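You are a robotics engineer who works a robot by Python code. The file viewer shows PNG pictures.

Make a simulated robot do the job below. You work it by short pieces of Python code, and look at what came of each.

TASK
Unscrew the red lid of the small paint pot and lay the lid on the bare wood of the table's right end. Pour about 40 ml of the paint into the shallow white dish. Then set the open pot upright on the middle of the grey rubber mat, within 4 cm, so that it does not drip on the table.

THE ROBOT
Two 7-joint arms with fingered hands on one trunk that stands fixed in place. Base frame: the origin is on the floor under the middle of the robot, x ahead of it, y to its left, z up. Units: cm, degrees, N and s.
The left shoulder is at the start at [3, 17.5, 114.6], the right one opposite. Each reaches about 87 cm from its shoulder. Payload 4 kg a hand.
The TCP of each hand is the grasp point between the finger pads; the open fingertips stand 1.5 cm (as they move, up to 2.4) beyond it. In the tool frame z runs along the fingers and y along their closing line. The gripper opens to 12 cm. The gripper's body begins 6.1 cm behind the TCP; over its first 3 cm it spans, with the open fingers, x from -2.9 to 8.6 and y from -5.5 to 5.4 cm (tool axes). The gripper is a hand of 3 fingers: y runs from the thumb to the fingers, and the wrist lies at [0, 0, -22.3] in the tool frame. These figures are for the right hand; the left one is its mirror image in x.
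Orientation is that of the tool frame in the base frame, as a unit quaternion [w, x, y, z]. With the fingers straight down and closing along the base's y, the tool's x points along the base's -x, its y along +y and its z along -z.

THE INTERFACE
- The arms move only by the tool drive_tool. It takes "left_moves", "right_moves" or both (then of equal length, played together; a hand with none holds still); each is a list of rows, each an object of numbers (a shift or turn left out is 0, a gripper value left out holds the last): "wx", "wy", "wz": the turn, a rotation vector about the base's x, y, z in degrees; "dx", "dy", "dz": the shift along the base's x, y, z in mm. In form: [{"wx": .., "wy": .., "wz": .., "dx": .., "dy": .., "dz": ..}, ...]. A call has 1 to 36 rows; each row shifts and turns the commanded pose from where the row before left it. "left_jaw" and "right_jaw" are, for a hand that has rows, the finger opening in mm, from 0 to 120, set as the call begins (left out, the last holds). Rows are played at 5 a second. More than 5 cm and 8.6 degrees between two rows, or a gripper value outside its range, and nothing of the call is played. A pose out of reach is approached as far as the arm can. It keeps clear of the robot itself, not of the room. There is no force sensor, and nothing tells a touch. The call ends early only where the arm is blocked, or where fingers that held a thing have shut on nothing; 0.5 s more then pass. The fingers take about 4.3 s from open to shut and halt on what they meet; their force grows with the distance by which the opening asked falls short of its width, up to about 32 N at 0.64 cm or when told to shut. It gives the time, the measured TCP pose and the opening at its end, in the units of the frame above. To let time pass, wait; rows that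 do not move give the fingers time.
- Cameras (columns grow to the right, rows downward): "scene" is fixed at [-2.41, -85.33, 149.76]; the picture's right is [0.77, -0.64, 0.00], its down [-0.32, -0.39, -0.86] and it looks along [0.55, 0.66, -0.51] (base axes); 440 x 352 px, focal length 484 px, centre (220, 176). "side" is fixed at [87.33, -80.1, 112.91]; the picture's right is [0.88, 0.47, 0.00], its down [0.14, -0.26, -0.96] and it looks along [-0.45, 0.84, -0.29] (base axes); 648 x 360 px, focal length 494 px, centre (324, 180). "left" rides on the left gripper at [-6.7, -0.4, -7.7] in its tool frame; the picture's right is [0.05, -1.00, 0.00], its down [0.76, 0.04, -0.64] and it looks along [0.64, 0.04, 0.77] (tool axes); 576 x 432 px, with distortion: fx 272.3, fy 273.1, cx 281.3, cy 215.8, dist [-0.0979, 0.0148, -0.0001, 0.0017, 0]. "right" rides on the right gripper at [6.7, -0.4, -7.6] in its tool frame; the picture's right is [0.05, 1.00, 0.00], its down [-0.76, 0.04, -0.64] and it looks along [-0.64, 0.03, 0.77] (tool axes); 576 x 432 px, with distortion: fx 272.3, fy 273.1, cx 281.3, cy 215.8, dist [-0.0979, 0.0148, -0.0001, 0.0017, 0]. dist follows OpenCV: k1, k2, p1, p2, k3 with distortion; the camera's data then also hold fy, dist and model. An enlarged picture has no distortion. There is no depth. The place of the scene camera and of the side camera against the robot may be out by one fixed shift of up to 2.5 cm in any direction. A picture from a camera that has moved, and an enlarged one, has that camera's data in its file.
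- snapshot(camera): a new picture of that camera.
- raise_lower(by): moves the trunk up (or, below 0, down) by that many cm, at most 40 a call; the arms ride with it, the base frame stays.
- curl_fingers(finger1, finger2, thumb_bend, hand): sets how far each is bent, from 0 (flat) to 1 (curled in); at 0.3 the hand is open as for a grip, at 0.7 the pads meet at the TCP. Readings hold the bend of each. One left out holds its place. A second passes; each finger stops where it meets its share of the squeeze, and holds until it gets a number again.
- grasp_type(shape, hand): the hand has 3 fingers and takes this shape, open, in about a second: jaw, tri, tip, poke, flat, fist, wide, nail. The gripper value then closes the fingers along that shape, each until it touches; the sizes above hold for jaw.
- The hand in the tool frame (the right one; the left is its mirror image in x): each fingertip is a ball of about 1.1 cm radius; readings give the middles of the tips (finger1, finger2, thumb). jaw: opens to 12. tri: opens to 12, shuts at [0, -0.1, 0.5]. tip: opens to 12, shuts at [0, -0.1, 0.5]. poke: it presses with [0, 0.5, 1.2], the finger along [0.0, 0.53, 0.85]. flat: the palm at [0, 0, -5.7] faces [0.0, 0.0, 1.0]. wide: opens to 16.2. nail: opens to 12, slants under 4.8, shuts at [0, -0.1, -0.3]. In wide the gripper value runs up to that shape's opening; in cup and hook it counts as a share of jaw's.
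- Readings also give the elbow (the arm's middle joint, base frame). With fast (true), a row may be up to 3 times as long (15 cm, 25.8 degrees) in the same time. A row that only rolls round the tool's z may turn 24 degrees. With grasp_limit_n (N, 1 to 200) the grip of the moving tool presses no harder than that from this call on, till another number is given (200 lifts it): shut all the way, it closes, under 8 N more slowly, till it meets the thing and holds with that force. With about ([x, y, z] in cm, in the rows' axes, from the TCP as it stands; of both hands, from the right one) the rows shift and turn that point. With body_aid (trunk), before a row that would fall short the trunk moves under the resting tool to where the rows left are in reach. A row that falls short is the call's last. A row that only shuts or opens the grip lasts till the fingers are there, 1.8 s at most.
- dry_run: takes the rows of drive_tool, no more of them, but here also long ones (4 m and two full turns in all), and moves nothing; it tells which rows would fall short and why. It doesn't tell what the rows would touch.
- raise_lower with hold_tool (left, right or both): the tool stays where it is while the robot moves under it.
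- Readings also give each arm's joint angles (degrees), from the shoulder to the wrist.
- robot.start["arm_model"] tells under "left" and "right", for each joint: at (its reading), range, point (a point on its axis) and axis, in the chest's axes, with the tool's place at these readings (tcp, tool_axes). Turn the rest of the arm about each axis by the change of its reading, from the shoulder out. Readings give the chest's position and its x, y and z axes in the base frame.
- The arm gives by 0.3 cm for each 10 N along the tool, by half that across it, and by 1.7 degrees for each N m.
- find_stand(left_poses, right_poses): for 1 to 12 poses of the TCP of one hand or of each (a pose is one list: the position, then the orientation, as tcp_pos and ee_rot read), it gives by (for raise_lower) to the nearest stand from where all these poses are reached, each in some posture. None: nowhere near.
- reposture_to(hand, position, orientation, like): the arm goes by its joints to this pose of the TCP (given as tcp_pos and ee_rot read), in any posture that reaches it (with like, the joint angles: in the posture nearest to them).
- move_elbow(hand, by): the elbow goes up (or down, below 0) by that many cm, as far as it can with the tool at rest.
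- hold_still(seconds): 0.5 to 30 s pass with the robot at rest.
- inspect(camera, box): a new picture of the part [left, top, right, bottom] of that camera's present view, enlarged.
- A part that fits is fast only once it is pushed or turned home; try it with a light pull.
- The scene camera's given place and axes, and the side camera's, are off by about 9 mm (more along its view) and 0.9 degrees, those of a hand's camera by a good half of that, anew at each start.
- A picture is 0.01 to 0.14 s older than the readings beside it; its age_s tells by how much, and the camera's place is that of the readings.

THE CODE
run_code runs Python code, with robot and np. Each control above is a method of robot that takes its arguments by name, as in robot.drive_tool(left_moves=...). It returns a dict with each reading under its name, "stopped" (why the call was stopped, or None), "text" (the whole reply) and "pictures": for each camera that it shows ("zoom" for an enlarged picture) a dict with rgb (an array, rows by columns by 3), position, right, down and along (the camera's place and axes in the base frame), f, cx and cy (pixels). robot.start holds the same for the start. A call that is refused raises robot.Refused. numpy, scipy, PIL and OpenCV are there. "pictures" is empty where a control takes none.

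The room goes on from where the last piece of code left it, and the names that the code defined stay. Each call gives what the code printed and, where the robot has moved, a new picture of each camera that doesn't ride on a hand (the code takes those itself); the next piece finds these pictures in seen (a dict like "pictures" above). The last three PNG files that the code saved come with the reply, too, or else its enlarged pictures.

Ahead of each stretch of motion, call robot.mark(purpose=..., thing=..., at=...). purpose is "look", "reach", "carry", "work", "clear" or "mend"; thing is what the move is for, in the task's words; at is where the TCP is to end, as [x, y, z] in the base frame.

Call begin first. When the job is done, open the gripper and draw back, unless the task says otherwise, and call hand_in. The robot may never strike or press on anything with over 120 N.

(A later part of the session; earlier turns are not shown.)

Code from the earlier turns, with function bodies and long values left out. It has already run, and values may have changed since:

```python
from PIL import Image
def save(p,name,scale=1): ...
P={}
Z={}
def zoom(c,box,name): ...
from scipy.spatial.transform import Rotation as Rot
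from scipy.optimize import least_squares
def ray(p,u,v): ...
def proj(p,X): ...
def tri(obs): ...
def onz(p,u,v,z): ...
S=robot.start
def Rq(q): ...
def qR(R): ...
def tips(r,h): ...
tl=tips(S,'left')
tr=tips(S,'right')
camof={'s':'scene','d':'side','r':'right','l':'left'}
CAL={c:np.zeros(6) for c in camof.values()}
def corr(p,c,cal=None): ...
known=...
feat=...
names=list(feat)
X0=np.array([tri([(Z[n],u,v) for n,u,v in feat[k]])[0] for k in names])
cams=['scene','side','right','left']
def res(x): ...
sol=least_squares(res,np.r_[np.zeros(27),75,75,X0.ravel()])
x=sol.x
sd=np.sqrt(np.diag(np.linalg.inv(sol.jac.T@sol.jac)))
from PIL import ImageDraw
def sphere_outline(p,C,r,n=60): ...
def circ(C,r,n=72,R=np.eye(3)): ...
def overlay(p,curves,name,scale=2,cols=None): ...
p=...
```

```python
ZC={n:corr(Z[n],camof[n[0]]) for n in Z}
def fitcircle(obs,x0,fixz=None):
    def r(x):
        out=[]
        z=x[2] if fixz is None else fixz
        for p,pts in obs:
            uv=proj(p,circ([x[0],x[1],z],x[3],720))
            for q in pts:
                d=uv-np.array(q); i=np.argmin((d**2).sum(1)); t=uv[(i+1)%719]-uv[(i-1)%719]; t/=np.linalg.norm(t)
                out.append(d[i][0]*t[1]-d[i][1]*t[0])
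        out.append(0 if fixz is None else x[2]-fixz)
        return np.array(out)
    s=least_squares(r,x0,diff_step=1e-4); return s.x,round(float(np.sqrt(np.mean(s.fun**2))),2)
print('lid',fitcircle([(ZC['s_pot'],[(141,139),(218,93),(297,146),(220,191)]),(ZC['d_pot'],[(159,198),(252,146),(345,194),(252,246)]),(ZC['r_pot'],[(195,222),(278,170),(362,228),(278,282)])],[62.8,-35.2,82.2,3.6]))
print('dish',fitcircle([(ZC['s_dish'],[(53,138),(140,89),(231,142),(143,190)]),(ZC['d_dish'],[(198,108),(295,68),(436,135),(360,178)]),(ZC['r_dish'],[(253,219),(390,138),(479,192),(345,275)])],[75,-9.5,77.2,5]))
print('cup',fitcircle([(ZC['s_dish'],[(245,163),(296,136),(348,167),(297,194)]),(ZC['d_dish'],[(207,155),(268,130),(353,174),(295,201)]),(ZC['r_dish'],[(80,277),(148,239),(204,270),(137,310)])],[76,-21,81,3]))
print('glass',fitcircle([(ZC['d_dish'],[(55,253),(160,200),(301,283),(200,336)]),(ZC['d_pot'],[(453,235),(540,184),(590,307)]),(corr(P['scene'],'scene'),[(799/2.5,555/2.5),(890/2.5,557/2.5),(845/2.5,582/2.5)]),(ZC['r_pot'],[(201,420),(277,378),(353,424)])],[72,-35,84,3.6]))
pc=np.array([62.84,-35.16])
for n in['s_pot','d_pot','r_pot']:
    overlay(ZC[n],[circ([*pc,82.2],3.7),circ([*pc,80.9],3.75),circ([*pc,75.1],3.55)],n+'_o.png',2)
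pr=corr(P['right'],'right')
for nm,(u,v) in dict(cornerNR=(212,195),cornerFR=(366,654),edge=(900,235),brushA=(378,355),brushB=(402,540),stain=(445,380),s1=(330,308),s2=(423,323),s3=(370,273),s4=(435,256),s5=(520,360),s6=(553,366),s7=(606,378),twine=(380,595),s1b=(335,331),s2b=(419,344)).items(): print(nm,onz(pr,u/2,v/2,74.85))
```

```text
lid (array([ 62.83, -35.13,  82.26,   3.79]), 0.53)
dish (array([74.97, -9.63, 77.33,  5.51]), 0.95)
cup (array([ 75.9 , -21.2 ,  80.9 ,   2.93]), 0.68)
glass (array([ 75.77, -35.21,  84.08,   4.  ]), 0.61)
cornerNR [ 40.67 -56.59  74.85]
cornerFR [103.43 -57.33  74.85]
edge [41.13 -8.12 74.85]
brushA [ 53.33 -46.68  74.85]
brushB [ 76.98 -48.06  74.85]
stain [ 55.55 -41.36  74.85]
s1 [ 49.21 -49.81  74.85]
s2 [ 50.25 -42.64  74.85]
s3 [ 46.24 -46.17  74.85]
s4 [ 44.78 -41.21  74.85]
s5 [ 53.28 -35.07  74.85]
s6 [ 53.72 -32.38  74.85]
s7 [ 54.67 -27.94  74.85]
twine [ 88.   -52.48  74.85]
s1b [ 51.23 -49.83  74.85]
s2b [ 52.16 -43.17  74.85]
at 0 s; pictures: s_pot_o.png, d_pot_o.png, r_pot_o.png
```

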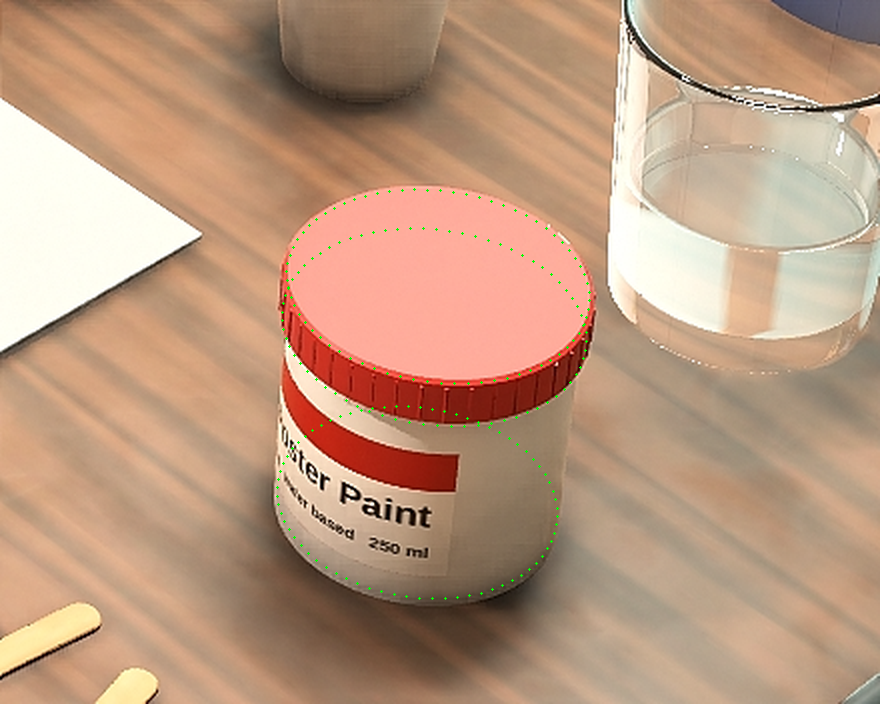

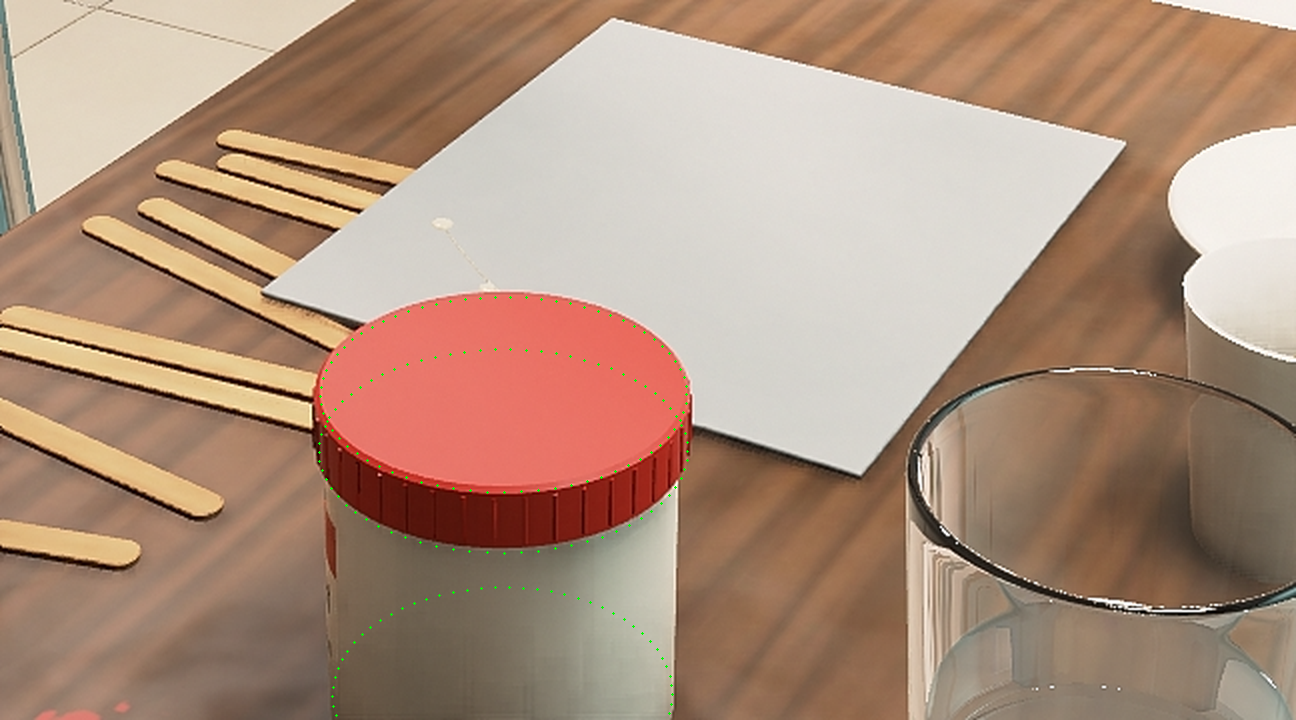

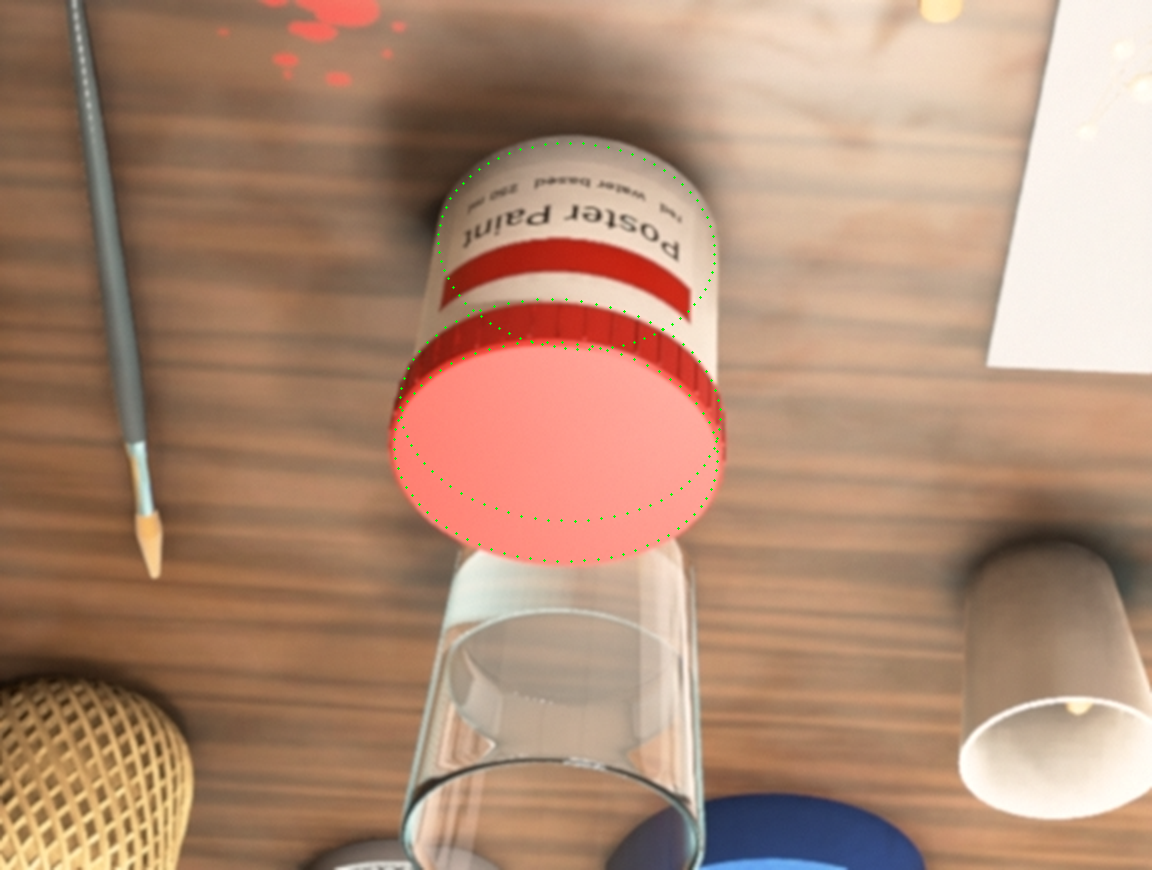

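```python
def onplane(p,u,v,n,c):
    o,d=ray(p,u,v); n=np.array(n,float); return o+d*(c-o@n)/(d@n)
Lp=np.array(S['left_tcp_pos']);Rp=np.array(S['right_tcp_pos'])
for nm,(u,v,dy) in dict(cambot=(815,313,-1.4),camout=(857,238,-1.4),camout2=(882,240,0.7),camtop=(820,197,-1.4),camin=(765,270,-1.4),cable=(825,165,-0.4),ringL=(463,90,-1.5),ringR=(686,90,1.5),boxL=(436,2,-1.7),boxR=(715,2,1.7)).items():
    print(nm,onplane(ZC['d_lh'],u/2,v/2,[0,1,0],Lp[1]+dy)-Lp)
print('box top outer -y corner',[a-(Rp if i==0 else 0) if i==0 else a for i,a in enumerate(tri([(ZC['d_rh'],735/2,100/2),(ZC['s_rh'],713/2.5,298/2.5)]))])
for u,v in[(735,100),(746,250),(783,100),(794,247),(672,100)]:
    print([onplane(ZC['d_rh'],u/2,v/2,[0,1,0],Rp[1]+dy)-Rp for dy in(-1,1)])
for nm,(u,v) in dict(wl=(375,215),wr=(523,200),wt=(455,132),wb=(470,268)).items():
    p=corr(P['scene'],'scene'); o,d=ray(p,u/2.5,v/2.5); W=Rp+[0,0,22.3]; print(nm,np.linalg.norm(np.cross(W-o,d)))
AM=S['arm_model']
def fk(h,q,chest):
    m=AM[h]; R=np.eye(3); t=np.zeros(3); pts=[];axs=[]
    for i in range(7):
        p=np.array(m['point'][i]);a=np.array(m['axis'][i]);a/=np.linalg.norm(a)
        pts.append(R@p+t+chest); axs.append(R@a)
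        Ri=Rot.from_rotvec(a*np.radians(q[i]-m['at'][i])).as_matrix()
        t=t+R@(p-Ri@p); R=R@Ri
    return R@np.array(m['tcp'])+t+chest,R@np.array(m['tool_axes']).T,np.array(pts),np.array(axs)
def ik(h,pos,R,chest,q0,w=0.002):
    rg=np.array(AM[h]['range']);q0=np.clip(np.array(q0,float),rg[:,0]+1,rg[:,1]-1)
    def r(q):
        p,Rr,_,_=fk(h,q,chest); return np.r_[p-pos,Rot.from_matrix(Rr@R.T).as_rotvec()*30,w*(q-q0)]
    s=least_squares(r,q0,bounds=(rg[:,0],rg[:,1])); return s.x,float(np.linalg.norm(s.fun[:6]))
def Rside(az,t):
    a,t=np.radians([az,t]); z=np.array([np.cos(a)*np.cos(t),np.sin(a)*np.cos(t),-np.sin(t)]); y=np.array([-np.sin(a),np.cos(a),0]); return np.stack([np.cross(y,z),y,z],1)
def Rdown(yaw): return Rot.from_euler('z',yaw,degrees=True).as_matrix()@np.diag([-1.,1,-1])
pot=np.array([62.83,-35.13,74.85])
for cz in(114.57,108,102,96):
    ch=np.array([0.09,0.13,cz])
    for az in(-30,-40,-50,-60):
        R=Rside(az,10); q,e=ik('left',pot+[0,0,3.5]-0.6*R[:,2],R,ch,S['left_joint angles']); print(cz,az,q.round(0),round(e,2),fk('left',q,ch)[2][3])
    q,e=ik('right',pot+[0,0,8.2],Rdown(0),ch,S['right_joint angles']); print('  R',q.round(0),round(e,2),fk('right',q,ch)[2][3])
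    q,e=ik('right',pot+[0,-7.3,12],Rdown(0),ch,S['right_joint angles']); print('  R',q.round(0),round(e,2))
    q,e=ik('right',pot+[0,-7.3,2.4],Rdown(0),ch,S['right_joint angles']); print('  R',q.round(0),round(e,2))
```

```text
cambot [ 7.76 -1.4   8.02]
camout [ 8.88 -1.4   9.89]
camout2 [8.66 0.7  9.82]
camtop [ 7.82 -1.4  10.88]
camin [ 6.32 -1.4   9.06]
cable [ 7.48 -0.4  11.67]
ringL [-2.65 -1.5  13.54]
ringR [ 2.49  1.5  13.59]
boxL [-3.35 -1.7  15.75]
boxR [ 3.21  1.7  15.8 ]
box top outer -y corner [array([ 4.94, -0.79, 10.5 ]), [0.11, 0.11]]
[array([ 5.08, -1.  , 10.4 ]), array([ 3.07,  1.  , 10.46])]
[array([ 5.05, -1.  ,  7.38]), array([3.04, 1.  , 7.31])]
[array([ 6.43, -1.  , 10.4 ]), array([ 4.48,  1.  , 10.46])]
[array([ 6.42, -1.  ,  7.46]), array([4.47, 1.  , 7.4 ])]
[array([ 3.27, -1.  , 10.41]), array([ 1.19,  1.  , 10.47])]
wl 3.9112774074566627
wr 4.677643866553824
wt 3.4662518576555397
wb 4.5035089318684545
114.57 -30 [-35. 118.  -0.  28.  14. -36.  63.] 2.33 [ 25.86  -3.58 102.32]
114.57 -40 [-30. 118.  -0.  27.  -8. -32.  79.] 1.74 [ 26.93  -2.   101.75]
114.57 -50 [-27. 118.  -0.  24. -35. -30.  99.] 1.86 [ 27.84  -0.43 101.18]
114.57 -60 [-23. 118.  -0.  21. -61. -32. 119.] 2.7 [ 28.51   0.93 100.68]
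  R [ 19.  75.   2.  37. -23.  64. -99.] 0.01 [ 34.37 -29.13 115.85]
  R [  23.   81.    2.   13.  -21.   78. -110.] 0.52
  R [  26.   89.   -1.   13.  -18.   68. -111.] 1.74
108 -30 [-47. 113. -28.  34.  37. -32.  76.] 0.0 [24.48 -6.77 99.9 ]
108 -40 [-44. 110. -28.  39.  10. -34.  97.] 0.0 [ 26.07  -5.65 101.05]
108 -50 [-37. 109. -23.  37. -17. -35. 110.] 0.0 [ 28.19  -3.19 100.6 ]
108 -60 [-32. 115. -33.  22. -36. -37. 133.] 0.01 [28.7  -0.84 96.99]
  R [ 17.  67.   2.  41. -23.  67. -98.] 0.0 [ 33.69 -29.43 114.02]
  R [  21.   75.    2.   13.  -21.   84. -110.] 0.34
  R [  24.   83.    1.   13.  -20.   75. -110.] 0.78
102 -30 [-55. 104. -37.  50.  36. -31.  89.] 0.0 [ 22.76  -9.37 100.3 ]
102 -40 [-48. 100. -29.  53.   8. -36. 100.] 0.0 [ 25.76  -6.96 101.71]
102 -50 [-40.  97. -19.  51. -18. -38. 107.] 0.0 [ 28.92  -3.61 101.69]
102 -60 [-34.  99. -19.  44. -42. -39. 122.] 0.0 [30.42 -1.53 99.94]
  R [ 15.  62.   2.  41. -22.  73. -99.] 0.0 [ 33.01 -29.25 111.07]
  R [  20.   70.    1.   13.  -20.   89. -110.] 0.64
  R [  22.   78.    2.   13.  -21.   81. -110.] 0.37
96 -30 [-61.  97. -42.  58.  33. -28.  97.] 0.0 [ 20.97 -10.48  98.98]
96 -40 [-51.  91. -29.  61.   5. -35. 102.] 0.0 [ 25.12  -7.03 101.08]
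96 -50 [-41.  88. -17.  59. -20. -36. 106.] 0.0 [ 28.86  -3.05 101.2 ]
96 -60 [-35.  89. -13.  54. -45. -37. 120.] 0.0 [30.91 -0.55 99.71]
  R [  13.   59.    2.   37.  -22.   81. -100.] 0.01 [ 32.61 -28.7  106.91]
  R [  18.   65.   -1.   13.  -18.   94. -111.] 1.39
  R [  21.   73.    2.   13.  -21.   86. -110.] 0.41
at 0 s; pictures: none, as the robot has not moved
```

```python
from scipy.spatial.transform import Slerp
CMD={h:(np.array(S[h+'_tcp_pos'],float),Rq(S[h+'_ee_rot'])) for h in('left','right')}
def rows(start,poses):
    out=[];p0,R0=start
    for p,R in poses:
        w=np.degrees(Rot.from_matrix(R@R0.T).as_rotvec()); d=(np.array(p)-p0)*10
        out.append(dict(wx=float(w[0]),wy=float(w[1]),wz=float(w[2]),dx=float(d[0]),dy=float(d[1]),dz=float(d[2]))); p0,R0=np.array(p,float),R
    return out
RL=Rside(-48,13); uL=np.array([np.cos(np.radians(-48)),np.sin(np.radians(-48)),0])
gL=pot+[0,0,3.3]-1.0*uL
print(robot.find_stand(left_poses=[list(map(float,gL))+qR(RL)],right_poses=[list(map(float,pot+[0,0,8.2]))+qR(Rdown(0)),[62.0,-42.2,77.2]+qR(Rdown(-90))])['text'])
# same relative geometry, nearer, to see whether the hands are kept apart
sh=np.array([-10,10,8.])
for yaw in(-48,-10,42,80):
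    lp=[(gL+sh-8*uL,RL),(gL+sh,RL),(gL+sh,RL),(gL+sh,RL)]
    rp=[(pot+sh+[0,-8,22],Rdown(-48)),(pot+sh+[0,0,20],Rdown(-48)),(pot+sh+[0,0,8.2],Rdown(-48)),(pot+sh+[0,0,8.2],Rdown(yaw))]
    try:
        r=robot.dry_run(left_moves=rows(CMD['left'],lp),right_moves=rows(CMD['right'],rp),left_jaw=72,right_jaw=76); print(yaw,r['text'])
    except Exception as e: print('ERR',e)
```

```text
by: None
-48 every row is in reach
left fingertips at the last pose, as now bent (base frame): [[57.8, -20.2, 87.6], [57.4, -19.7, 84.7], [46.9, -29.4, 86.2]]
right fingertips at the last pose, as now bent (base frame): [[57.0, -19.3, 90.6], [59.0, -21.5, 90.6], [47.5, -29.9, 90.8]]
-10 every row is in reach
left fingertips at the last pose, as now bent (base frame): [[57.8, -20.2, 87.6], [57.4, -19.7, 84.7], [46.9, -29.4, 86.2]]
right fingertips at the last pose, as now bent (base frame): [[52.6, -17.9, 90.6], [55.5, -18.4, 90.6], [51.6, -32.2, 90.8]]
42 every row is in reach
left fingertips at the last pose, as now bent (base frame): [[57.8, -20.2, 87.6], [57.4, -19.7, 84.7], [46.9, -29.4, 86.2]]
right fingertips at the last pose, as now bent (base frame): [[47.0, -20.9, 90.6], [49.3, -18.9, 90.6], [57.7, -30.4, 90.8]]
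80 every row is in reach
left fingertips at the last pose, as now bent (base frame): [[57.8, -20.2, 87.6], [57.4, -19.7, 84.7], [46.9, -29.4, 86.2]]
right fingertips at the last pose, as now bent (base frame): [[45.7, -25.3, 90.6], [46.2, -22.4, 90.6], [59.9, -26.3, 90.8]]
at 0 s; pictures: scene, side
```

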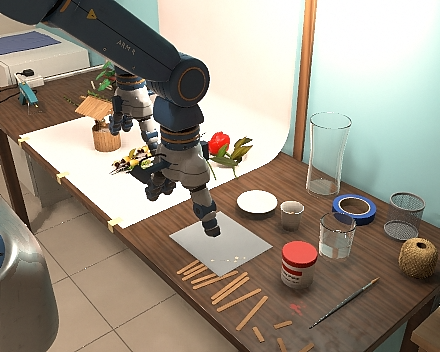

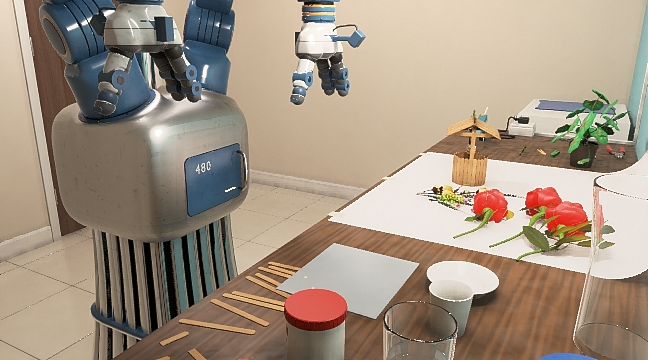

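```python
def PL(p,R): return list(map(float,p))+qR(R)
for az in(-35,-42,-48,-55):
    u=np.array([np.cos(np.radians(az)),np.sin(np.radians(az)),0]); print('L',az,robot.find_stand(left_poses=[PL(pot+[0,0,3.3]-u,Rside(az,13))])['text'])
print('R',robot.find_stand(right_poses=[PL(pot+[0,0,8.2],Rdown(0))])['text'])
print('R up',robot.find_stand(right_poses=[PL(pot+[0,0,14],Rdown(0))])['text'])
for p in([62,-42.2,77.2],[61,-42,77.2],[60,-41,77.2],[62,-42.2,86]):
    print(p,robot.find_stand(right_poses=[PL(p,Rdown(0))])['text'],robot.find_stand(right_poses=[PL(p,Rdown(-90))])['text'])
for p in(pot+[0,0,8.2],pot+[0,0,14],[62,-42.2,77.2],[62,-42.2,86]):
    print(robot.dry_run(right_moves=rows(CMD['right'],[(np.array(p),Rdown(0))]))['text'])
```

```text
L -35 by: -20.0
L -42 by: -20.0
L -48 by: -20.0
L -55 by: -20.0
R by: None
R up by: None
[62, -42.2, 77.2] by: None by: None
[61, -42, 77.2] by: None by: None
[60, -41, 77.2] by: None by: None
[62, -42.2, 86] by: None by: None
every row is in reach
right fingertips at the last pose, as now bent (base frame): [[61.3, -28.1, 82.6], [64.3, -28.1, 82.6], [62.8, -42.3, 82.8]]
every row is in reach
right fingertips at the last pose, as now bent (base frame): [[61.3, -28.1, 88.4], [64.3, -28.1, 88.4], [62.8, -42.3, 88.6]]
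right hand would fall short: row 1 (row 1: the arm is stretched; short by 1.6 cm and 0.0 degrees; the last pose is in reach with the trunk moved by -10.0 cm; with body_aid the robot looks for a place from which the rows are in reach)
right fingertips at the last pose, as now bent (base frame): [[60.5, -35.1, 76.7], [63.5, -35.1, 76.7], [62.0, -49.3, 76.9]]
every row is in reach
right fingertips at the last pose, as now bent (base frame): [[60.5, -35.1, 85.5], [63.5, -35.1, 85.5], [62.0, -49.3, 85.7]]
at 0 s; pictures: scene, side
```

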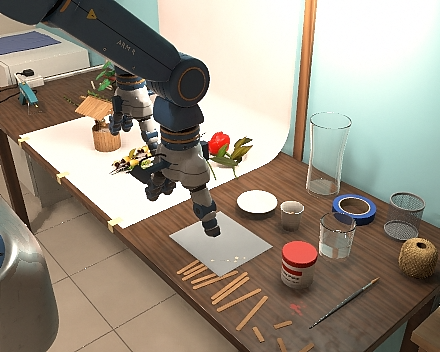

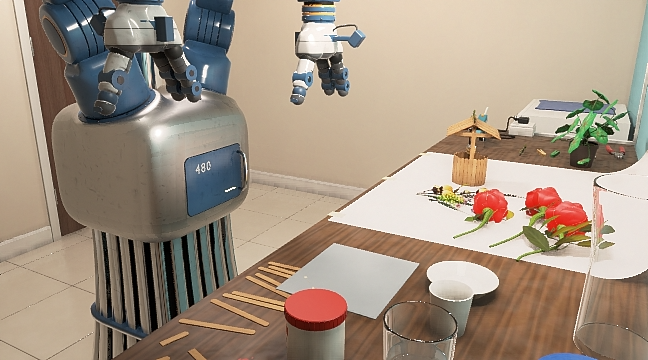

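```python
LAST=S
def show(r):
    global LAST; LAST=r
    print('t',r.get('time_s'),'stopped',r['stopped'],'chest',r.get('chest position'))
    for h in('left','right'):
        R=Rq(r[h+'_ee_rot']); e=np.degrees(Rot.from_matrix(R@CMD[h][1].T).as_rotvec())
        print(h,r[h+'_tcp_pos'],'err',np.array(r[h+'_tcp_pos'])-CMD[h][0],e,'w',r[h+'_gripper_width'],'tips',r[h+'_fingertips'],'q',r[h+'_joint angles'])
def ease(n):
    s=np.arange(1,n+1)/n; return 0.35*s+0.65*(3*s*s-2*s**3)
def go(left=None,right=None,dry=False,**kw):
    a={}
    if left is not None: a['left_moves']=rows(CMD['left'],left)
    if right is not None: a['right_moves']=rows(CMD['right'],right)
    if dry:
        print(robot.dry_run(**a)['text']); return
    r=robot.drive_tool(**a,**kw)
    if left is not None: CMD['left']=(np.array(left[-1][0],float),left[-1][1])
    if right is not None: CMD['right']=(np.array(right[-1][0],float),right[-1][1])
    show(r)
    if r['stopped']: print(r['text'])
    return r
def fl(v): return [round(float(a),2) for a in v]
AZ=-48; TL=13
uL=np.array([np.cos(np.radians(AZ)),np.sin(np.radians(AZ)),0])
preL=pot+[0,0,5.6]-9.5*uL
robot.mark(purpose='reach',thing='small paint pot',at=fl(pot+[0,0,3.3]-uL))
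r=robot.raise_lower(by=-13)
for h in CMD: CMD[h]=(CMD[h][0]+[0,0,r['chest position'][2]-S['chest position'][2]],CMD[h][1])
show(r)
n=22; s=ease(n); p0=CMD['left'][0]; p1=CMD['right'][0]
hov=np.array([61.0,-35.3,93.5])
Lp_=[(p0+(preL-p0)*a,Rside(AZ*a,90+(TL-90)*a)) for a in s]
Rp_=[(p1+(hov-p1)*a+[0,0,2*np.sin(np.pi*a)],Rdown(-115*a)) for a in s]
go(Lp_,Rp_,dry=True)
```

```text
t 2.1 stopped None chest [0.07, -0.03, 101.64]
left [44.78, -1.82, 90.29] err [-0.06 -0.12 -0.08] [0. 0. 0.] w 11.99 tips [[-1.53, 7.15, 0.5], [1.51, 7.12, 0.46], [0.05, -7.22, 0.4]] q [-46.1, 41.1, -25.6, 98.5, -2.0, 52.0, 116.3]
right [34.95, -32.32, 92.27] err [ 0.01  0.09 -0.  ] [0. 0. 0.] w 11.95 tips [[1.45, 7.01, 0.49], [-1.49, 6.95, 0.53], [-0.1, -7.27, 0.27]] q [17.1, 5.2, 0.6, 121.8, -25.5, 50.1, -90.5]
every row is in reach
left fingertips at the last pose, as now bent (base frame): [[62.1, -23.9, 81.8], [61.7, -23.4, 78.9], [51.2, -33.1, 80.4]]
right fingertips at the last pose, as now bent (base frame): [[68.0, -36.8, 93.0], [66.8, -39.5, 93.0], [54.5, -32.2, 93.2]]
at 2 s; pictures: scene, side
```

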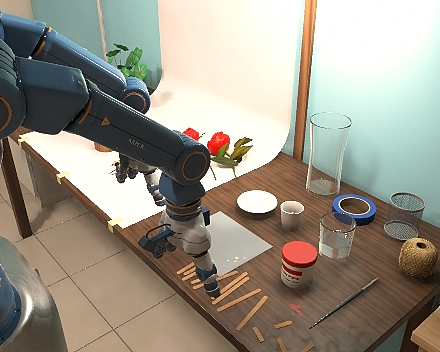

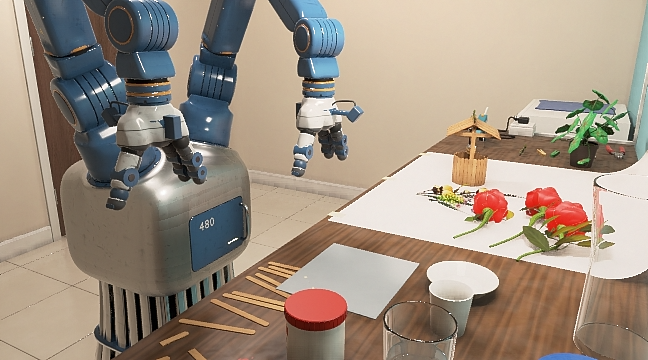

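```python
def snap(c): 
    return robot.snapshot(camera=c)['pictures'][c]
P1={c:snap(c) for c in('left','right')}; S1=LAST
r=go(Lp_,Rp_,left_jaw=96,right_jaw=88); S2=r
P2={c:snap(c) for c in('left','right')}
def potc(pp=None):
    pp=pot if pp is None else pp
    return [circ(pp+[0,0,7.41],3.72),circ(pp+[0,0,6.15],3.8),circ(pp+[0,0,0.1],3.62)]
MAT=np.array([[66.32,-24.1,75.14],[66.44,-4.07,75.14],[49.51,-3.94,75.16],[49.48,-23.92,75.17]])
for h in('left','right'):
    p=corr(P2[h],h); overlay(p,potc()+[sphere_outline(p,c,rr) for c,rr in zip(tips(r,h),[1.08,1.08,1.22])],h+'_o.png',2)
```

```text
t 6.9 stopped None chest [-0.07, 0.05, 101.49]
left [56.47, -28.09, 80.45] err [-0.   -0.02  0.  ] [ 0.05 -0.15  0.29] w 9.63 tips [[-1.51, 5.82, 0.55], [1.49, 5.81, 0.54], [0.01, -5.97, 0.4]] q [-54.8, 85.3, -33.6, 87.3, -9.4, -54.3, 114.2]
right [61.13, -35.22, 93.45] err [ 0.13  0.08 -0.05] [0.13 0.22 0.09] w 8.86 tips [[1.5, 5.52, 0.51], [-1.51, 5.5, 0.53], [-0.07, -5.68, 0.29]] q [6.8, 52.3, -13.2, 41.6, -8.9, 82.0, 11.2]
at 7 s; pictures: scene, side, left_o.png, right_o.png
```

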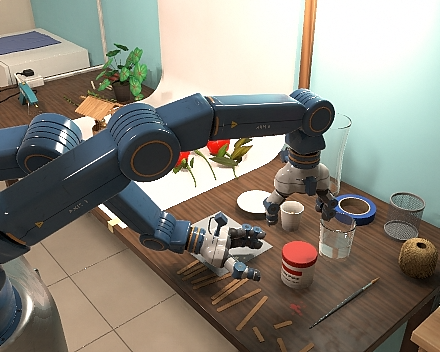

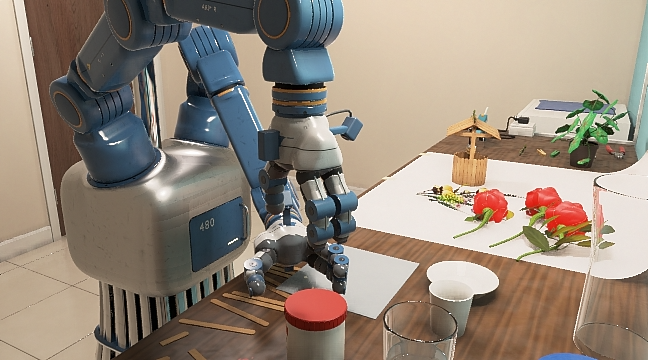

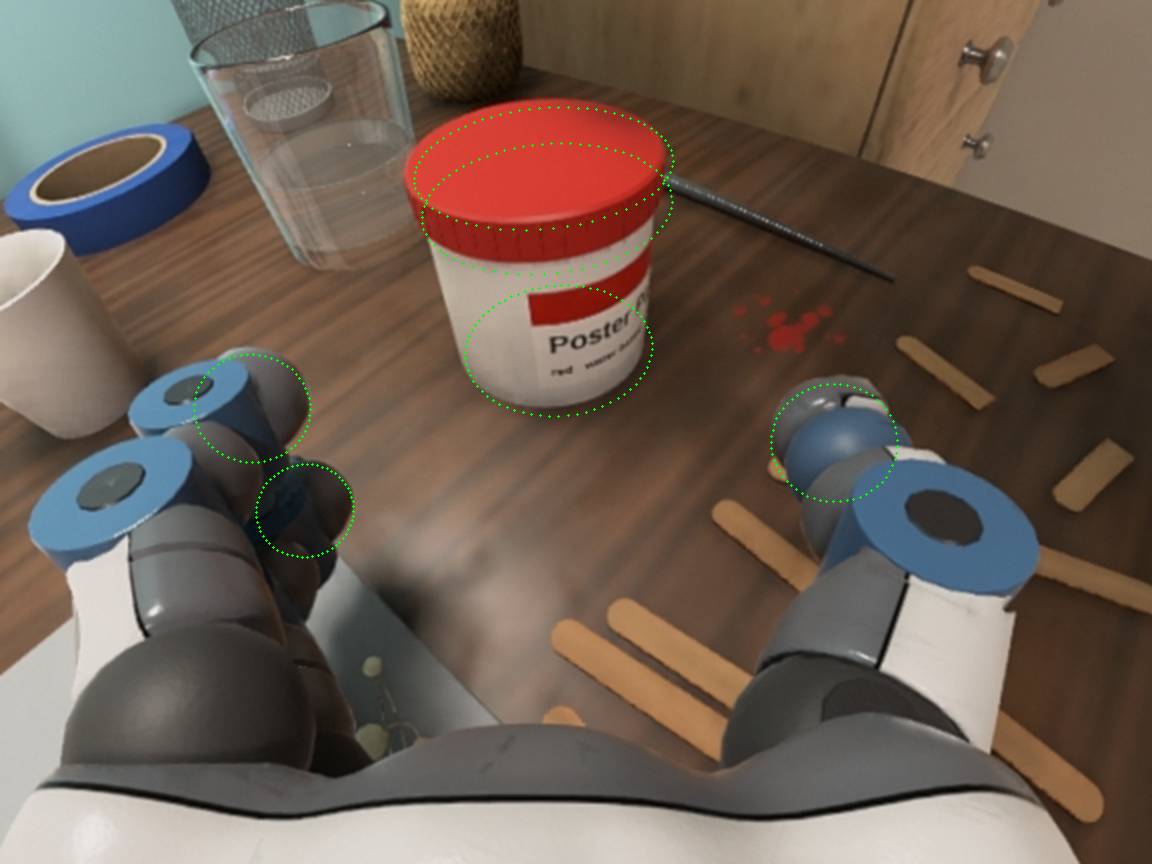

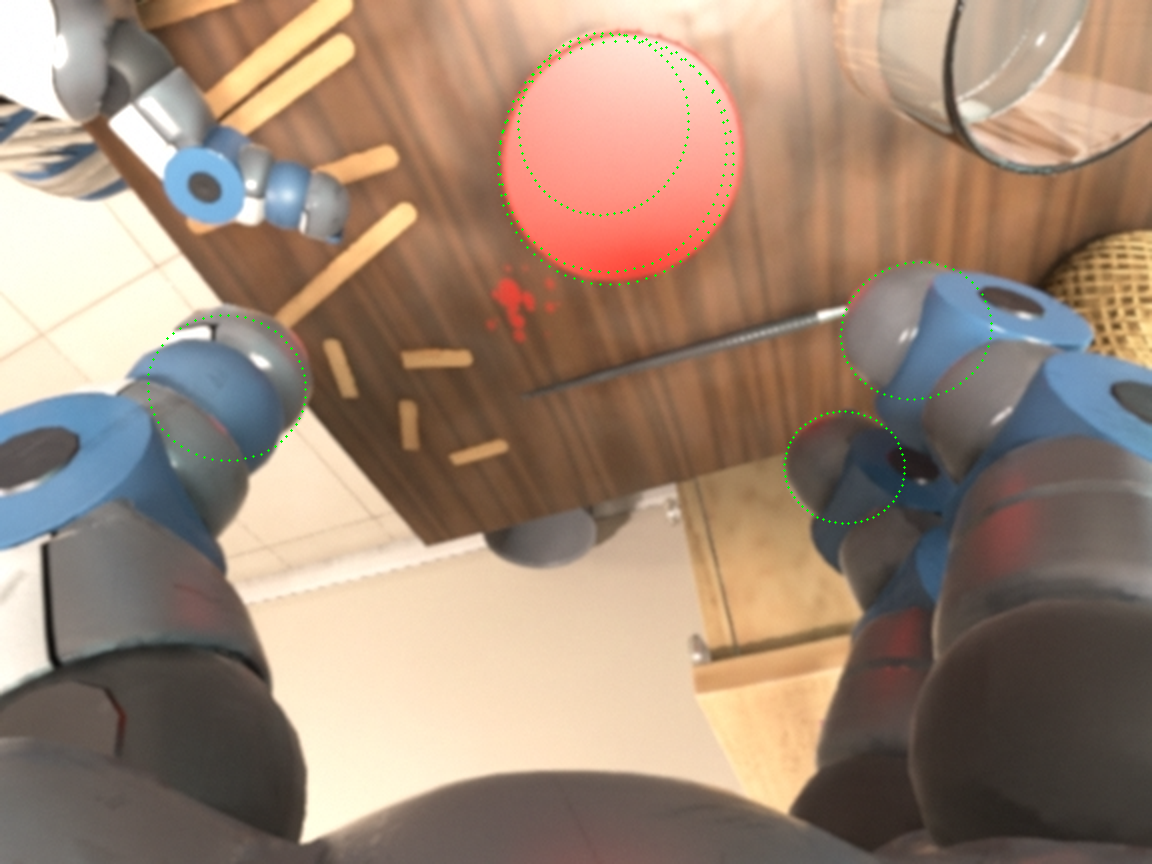

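```python
p=zoom('side',[235,190,385,310],'d_h2'); p=corr(p,'side'); overlay(p,[sphere_outline(p,c,rr,24) for h in('left','right') for c,rr in zip(tips(S2,h),[1.08,1.08,1.22])],'a.png',2)
p=zoom('scene',[190,205,300,293],'s_h2'); p=corr(p,'scene'); overlay(p,[sphere_outline(p,c,rr,24) for h in('left','right') for c,rr in zip(tips(S2,h),[1.08,1.08,1.22])],'b.png',3)
p=zoom('scene',[210,264,320,352],'s_st'); save(p,'c.png',3)
```

```text
d_h2 (360, 648, 3) {'position': array([ 87.33, -80.1 , 112.91]), 'right': array([0.88, 0.47, 0.  ]), 'down': array([ 0.14, -0.26, -0.96]), 'along': array([-0.45,  0.84, -0.29]), 'f': 1483.6, 'cx': 366.0, 'cy': -30.0, 'age_s': 0.109}
s_h2 (352, 440, 3) {'position': array([ -2.41, -85.33, 149.76]), 'right': array([ 0.77, -0.64,  0.  ]), 'down': array([-0.32, -0.39, -0.86]), 'along': array([ 0.55,  0.66, -0.51]), 'f': 1934.2, 'cx': 120.0, 'cy': -116.0, 'age_s': 0.124}
s_st (352, 440, 3) {'position': array([ -2.41, -85.33, 149.76]), 'right': array([ 0.77, -0.64,  0.  ]), 'down': array([-0.32, -0.39, -0.86]), 'along': array([ 0.55,  0.66, -0.51]), 'f': 1934.2, 'cx': 40.0, 'cy': -352.0, 'age_s': 0.124}
at 7 s; pictures: b.png, s_st.png, c.png
```

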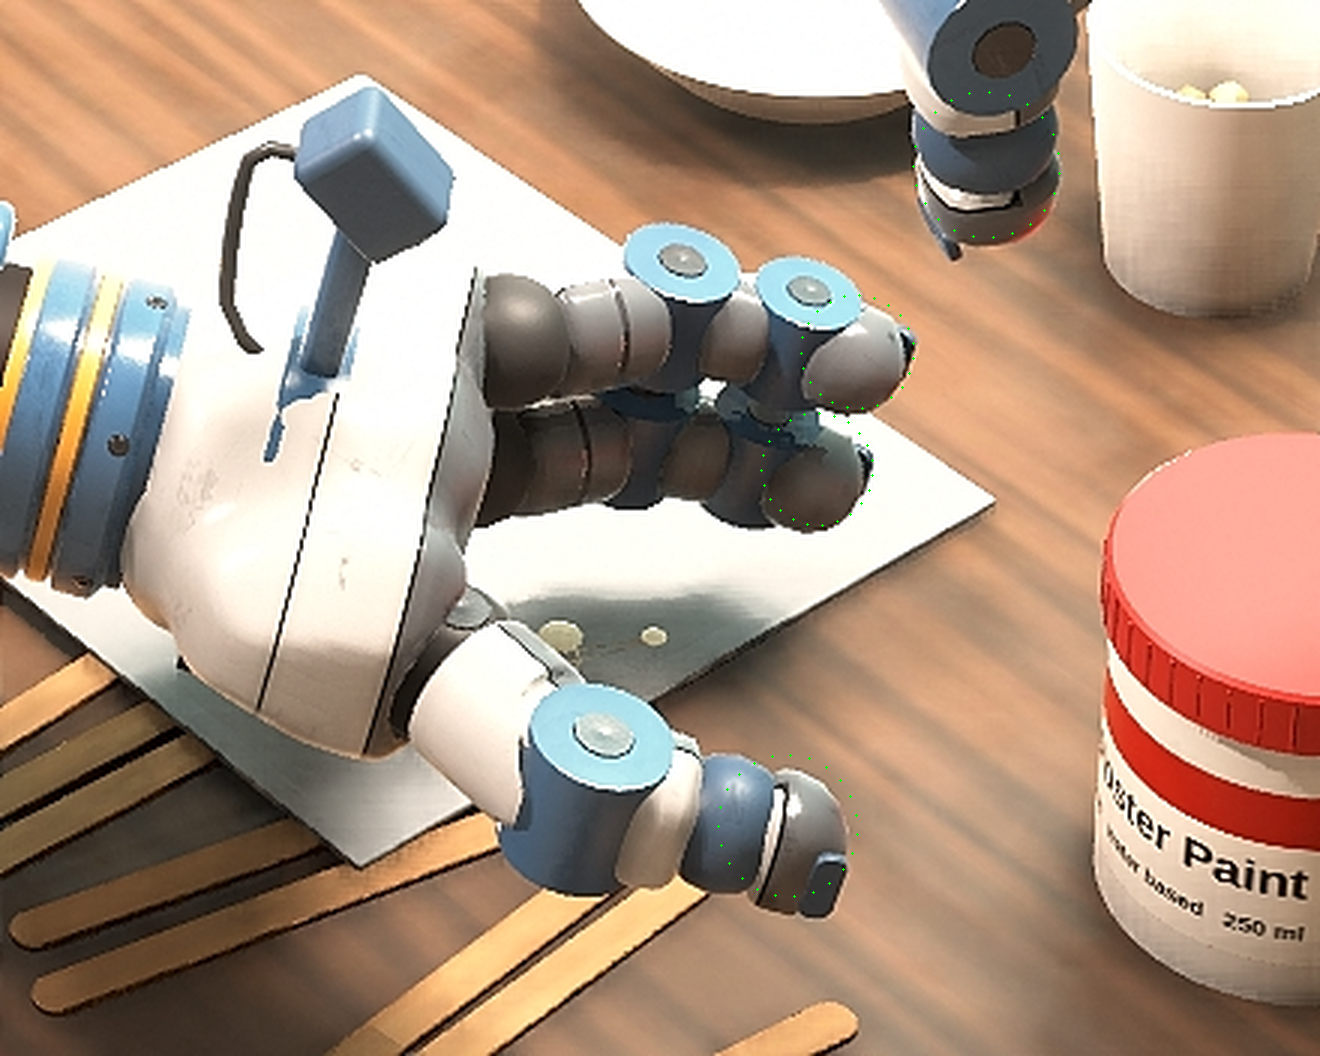

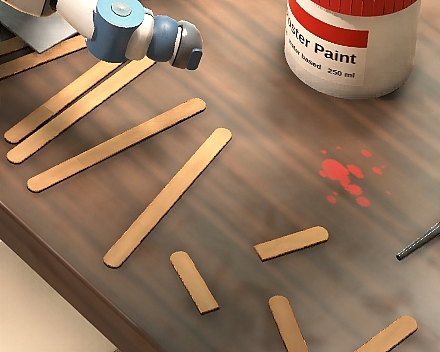

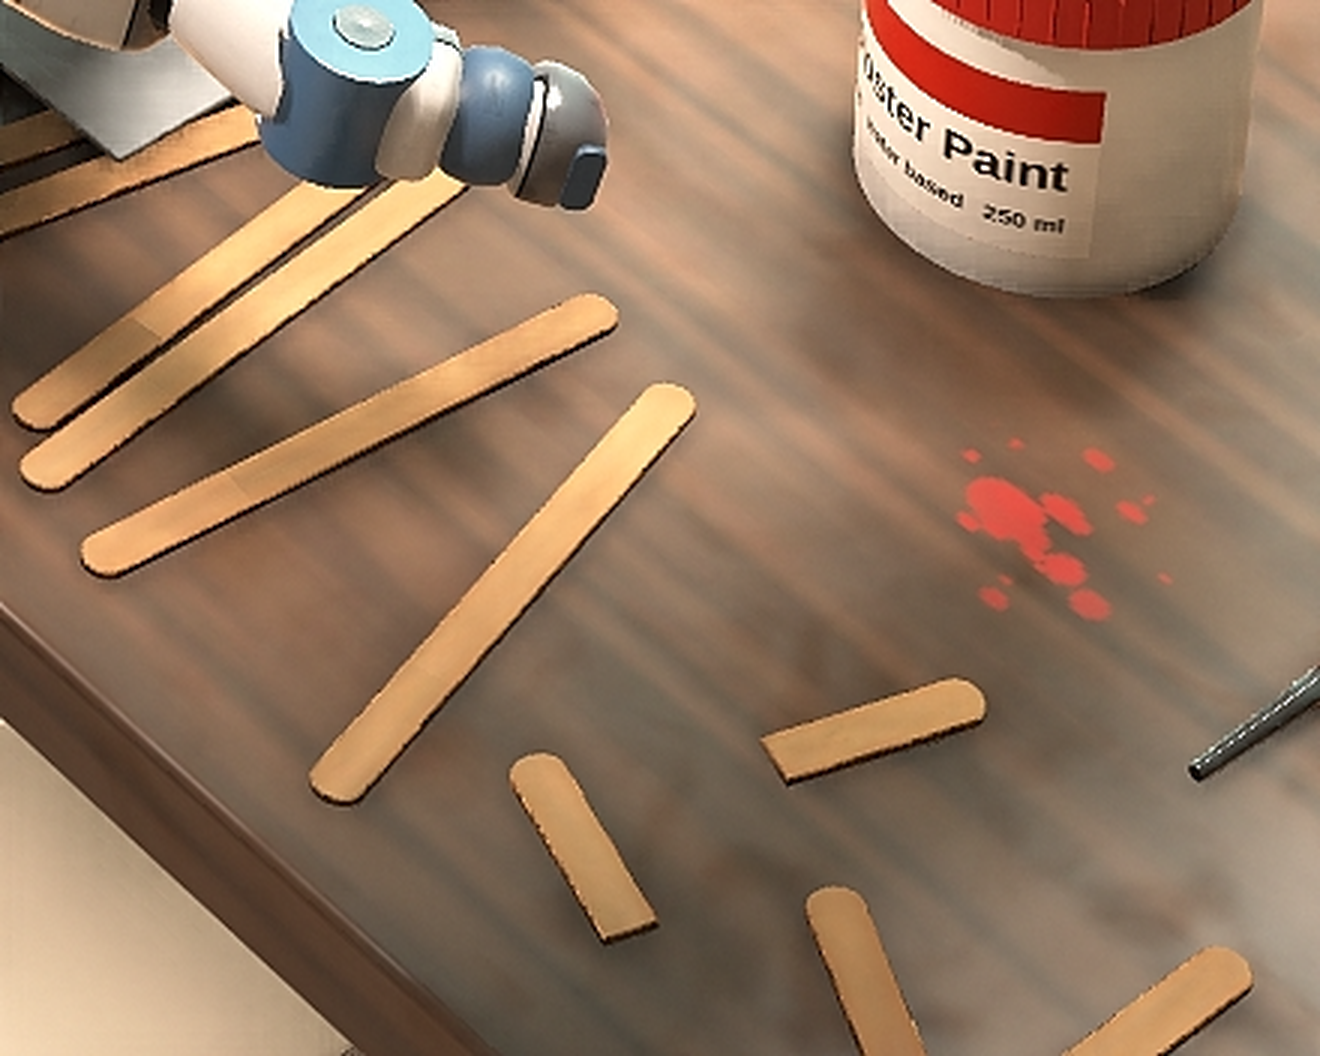

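View /workdir/runs/start0/a.png

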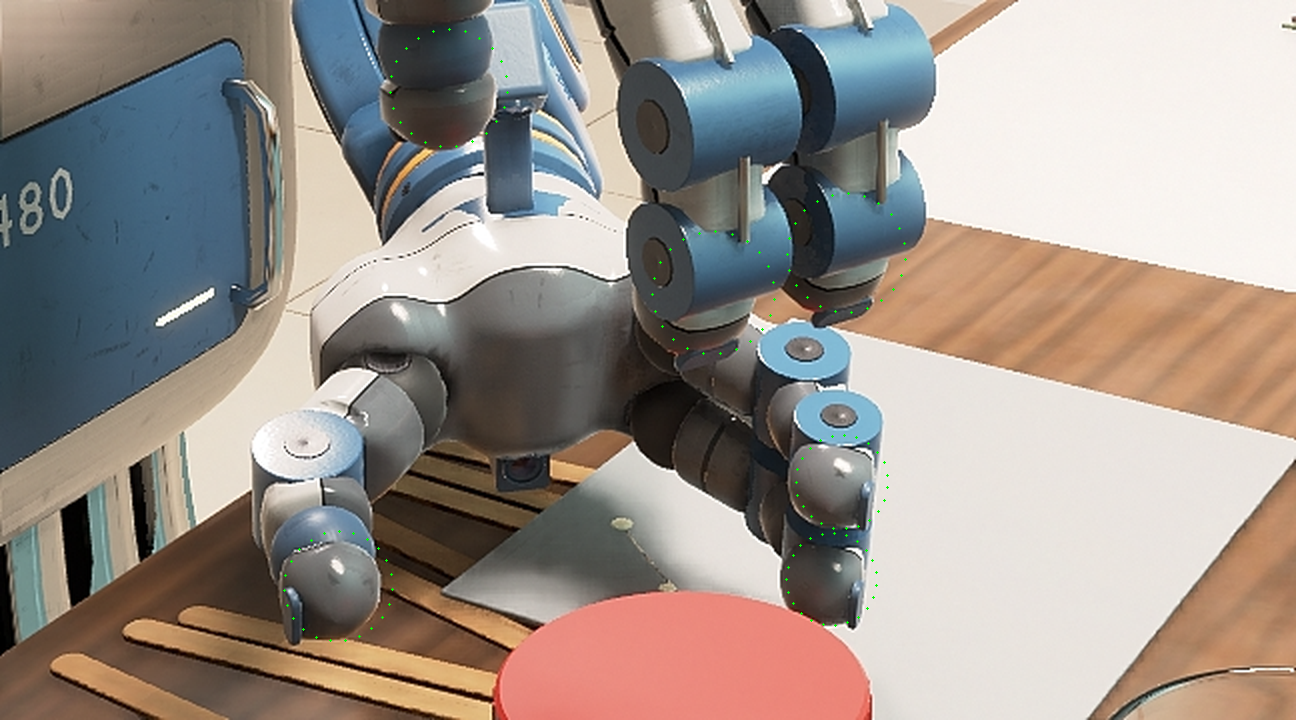

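```python
Z['l_2']=P2['left'];Z['r_2']=P2['right'];Z['r_0']=P['right'];Z['l_0']=P['left']
tl2=tips(S2,'left');tr2=tips(S2,'right')
print(proj(corr(Z['d_h2'],'side'),tl2)*2,proj(corr(Z['d_h2'],'side'),tr2)*2,proj(corr(Z['s_h2'],'scene'),tl2)*3,proj(corr(Z['s_h2'],'scene'),tr2)*3,proj(corr(Z['l_2'],'left'),tl2)*2,proj(corr(Z['r_2'],'right'),tr2)*2)
# (picture,u,v,point,pose key)
kn=[(n,u,v,X,('l0' if any(np.allclose(X,t) for t in tl) else 'r0')) for n,u,v,X in known]
kn+=[('d_h2',834/2,486/2,tl2[0],'l2'),('d_h2',824/2,581/2,tl2[1],'l2'),('d_h2',329/2,589/2,tl2[2],'l2'),('d_h2',438/2,92/2,tr2[2],'r2'),
('s_h2',858/3,359/3,tl2[0],'l2'),('s_h2',815/3,478/3,tl2[1],'l2'),('s_h2',785/3,833/3,tl2[2],'l2'),('s_h2',990/3,176/3,tr2[2],'r2'),
('l_2',253/2,402/2,tl2[0],'l2'),('l_2',305/2,505/2,tl2[1],'l2'),('l_2',835/2,435/2,tl2[2],'l2'),
('r_2',916/2,332/2,tr2[0],'r2'),('r_2',845/2,470/2,tr2[1],'r2'),('r_2',234/2,378/2,tr2[2],'r2')]
feat2={k:v for k,v in feat.items() if k[0] in 'mk'}
feat2.update({
'kA':[('s_st',877/3,730/3),('l_2',945/2,372/2),('r_2',437/2,359/2),('r_0',423.5/2,323/2)],
'kB':[('s_st',580/3,845/3),('l_2',1093/2,475/2),('r_2',341/2,369/2),('r_0',436/2,256/2)],
'kC':[('l_2',1074/2,366/2),('r_2',410/2,425/2),('r_0',370/2,273/2)],
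'kD':[('l_2',1015/2,289/2),('r_2',480/2,452/2),('r_0',331/2,308/2)],
'kE':[('s_st',667/3,404/3),('l_2',730/2,515/2),('r_2',404/2,215/2)],
'tA':[('s_st',993/3,598/3),('l_2',839/2,339/2),('r_2',492/2,325/2)],
'tB':[('s_st',1098/3,460/3),('l_2',740/2,311/2),('r_2',550/2,285/2)],
'tC':[('s_st',1090/3,604/3),('l_2',825/2,311/2),('r_2',519/2,335/2)],
})
feat2['kE']=[('s_st',667/3,404/3),('r_2',404/2,215/2)]
feat2['kF']=[('s_st',590/3,313/3),('l_2',730/2,515/2),('r_2',386/2,157/2)]
lidpts={'s_pot':[(141,139),(218,93),(297,146),(220,191)],'d_pot':[(159,198),(252,146),(345,194),(252,246)],'r_pot':[(195,222),(278,170),(362,228),(278,282)],
'l_2':[(406/2,168/2),(545/2,99/2),(668/2,152/2),(530/2,224/2)],'r_2':[(502/2,165/2),(625/2,29/2),(745/2,150/2),(620/2,283/2)]}
names=list(feat2); X0=np.array([tri([(corr(Z[n],camof[n[0]]),u,v) for n,u,v in feat2[k]])[0] for k in names])
pk=['l0','r0','l2','r2']
def posekey(n): return None if n[0] in 'sd' else n[0]+('2' if n.endswith('_2') else '0')
def res(x):
    cal={c:x[6*i:6*i+6] for i,c in enumerate(cams)}; sh=x[24:27]; zm,zs,zt=x[27:30]; L=x[30:34]; off=dict(zip(pk,x[34:46].reshape(4,3))); X=x[46:].reshape(-1,3); r=[]
    C={}
    for n in Z:
        p=corr(Z[n],camof[n[0]],cal)
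        if posekey(n): p['position']=p['position']+off[posekey(n)]
        C[n]=p
    for c in cams:
        B=np.array([P[c]['right'],P[c]['down'],P[c]['along']]).T
        if c in('scene','side'): r+=list((B@cal[c][:3]-sh)/0.7)+list(cal[c][3:]/0.6)
        else: r+=list(cal[c][:3]/[0.45,0.45,0.8])+list(cal[c][3:]/0.4)
    r+=list(sh/1.2)+list(x[34:46]/0.07)
    for n,u,v,Xk,k in kn:
        p=C[n]; r+=list((proj(p,Xk+off[k])[0]-[u,v])/p['f']*((Xk-p['position'])@p['along'])/0.1)
    for k,Xk in zip(names,X):
        for n,u,v in feat2[k]: r+=list((proj(C[n],Xk)[0]-[u,v])/(1.3 if C[n]['f']>400 else 0.7))
        r.append((Xk[2]-{'m':zm,'k':zs,'t':zt}[k[0]])/0.03)
    for n,pts in lidpts.items():
        for u,v in pts: r.append((np.linalg.norm(onz(C[n],u,v,L[2])[:2]-L[:2])-L[3])/0.06)
    return np.array(r)
sol=least_squares(res,np.r_[np.concatenate([CAL[c] for c in cams]),0,0,0,75.15,74.96,74.8,62.9,-35.1,82.2,3.8,np.zeros(12),X0.ravel()])
x=sol.x; print('cost',sol.cost,len(sol.fun),len(x)); sd=np.sqrt(np.diag(np.linalg.inv(sol.jac.T@sol.jac)))
for i,c in enumerate(cams): CAL[c]=x[6*i:6*i+6]; print(c,CAL[c])
print(x[24:34],sd[24:34],x[34:46])
for k,Xk in zip(names,x[46:].reshape(-1,3)): print(k,Xk)
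```

```text
[[842.15 481.99]
 [831.8  579.37]
 [338.57 586.39]] [[846.27 253.03]
 [713.79 292.81]
 [449.11  88.28]] [[857.47 352.05]
 [817.34 469.24]
 [788.12 825.78]] [[1558.09   22.36]
 [1633.8   119.87]
 [ 986.65  165.02]] [[254.13 408.75]
 [306.28 510.52]
 [832.53 442.97]] [[912.8  331.76]
 [842.77 467.29]
 [230.57 388.53]]
cost 41.03653895329197 257 100
scene [ 0.95  0.04 -1.38 -0.16  0.16  0.61]
side [ 0.84 -0.66 -2.    0.12 -0.28 -0.35]
right [-0.09  0.66  1.2  -0.05 -0.29 -0.4 ]
left [ 0.25 -0.36 -1.    0.56  0.5   0.25]
[  0.65  -1.13   0.8   75.31  75.17  75.09  62.96 -35.06  82.37   3.8 ] [0.48 0.48 0.47 0.08 0.07 0.08 0.06 0.05 0.06 0.02] [-0.01 -0.03  0.    0.09  0.05  0.03 -0.09  0.02 -0.03  0.   -0.03 -0.01]
mFR [ 66.36 -24.06  75.29]
mFL [66.35 -4.12 75.29]
mNL [49.47 -4.06 75.3 ]
mNR [ 49.56 -24.01  75.34]
k1 [ 43.52 -16.61  75.17]
k2 [ 44.37 -17.86  75.17]
k3 [ 43.12 -19.06  75.16]
k4 [ 44.03 -21.15  75.16]
k5 [ 43.32 -22.75  75.16]
kA [ 50.42 -42.59  75.17]
kB [ 44.99 -41.14  75.17]
kC [ 46.5  -46.15  75.17]
kD [ 49.47 -49.65  75.16]
kE [ 52.97 -35.05  75.18]
tA [ 54.19 -41.82  75.09]
tB [ 57.93 -40.84  75.1 ]
tC [ 55.29 -42.97  75.09]
kF [ 53.56 -32.53  75.18]
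at 7 s; pictures: none, as the robot has not moved
```

```python
pot=np.array([62.96,-35.06,75.05]); TZ=75.05
def potc(pp=None):
    pp=pot if pp is None else pp
    return [circ(pp+[0,0,7.3],3.75),circ(pp+[0,0,6.05],3.8),circ(pp+[0,0,0.1],3.62)]
gL=pot+[0,0,3.33]-0.7*uL
robot.mark(purpose='reach',thing='small paint pot',at=fl(gL))
p0=CMD['left'][0]; path=[]
for a in ease(9):
    p=p0+(gL-p0)*a; p[2]=p0[2]+(gL[2]-p0[2])*(1-(1-a)**1.6); path.append((p,Rside(AZ,TL)))
r=go(left=path)
for h in('left','right'):
    p=corr(snap(h),h); overlay(p,potc(),h+'_o.png',2)
def zm(c,box,name,scale=2,curves=()):
    p=corr(robot.inspect(camera=c,box=box)['pictures']['zoom'],c); overlay(p,curves,name+'.png',scale); return p
p=zm('scene',[230,220,330,300],'a',3)
```

```text
t 9.2 stopped None chest [0.04, 0.09, 101.55]
left [62.34, -34.64, 78.34] err [-0.15 -0.1  -0.04] [ 0.15  0.   -0.14] w 9.63 tips [[-1.51, 5.82, 0.55], [1.49, 5.81, 0.54], [0.01, -5.97, 0.4]] q [-47.2, 97.8, -32.5, 54.2, -12.3, -36.0, 117.6]
right [61.13, -35.21, 93.47] err [ 0.13  0.09 -0.03] [0.25 0.03 0.25] w 8.86 tips [[1.5, 5.52, 0.51], [-1.51, 5.5, 0.53], [-0.07, -5.68, 0.29]] q [6.8, 52.2, -13.2, 41.9, -9.0, 81.7, 11.1]
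at 9 s; pictures: scene, side, left_o.png, right_o.png, a.png
```

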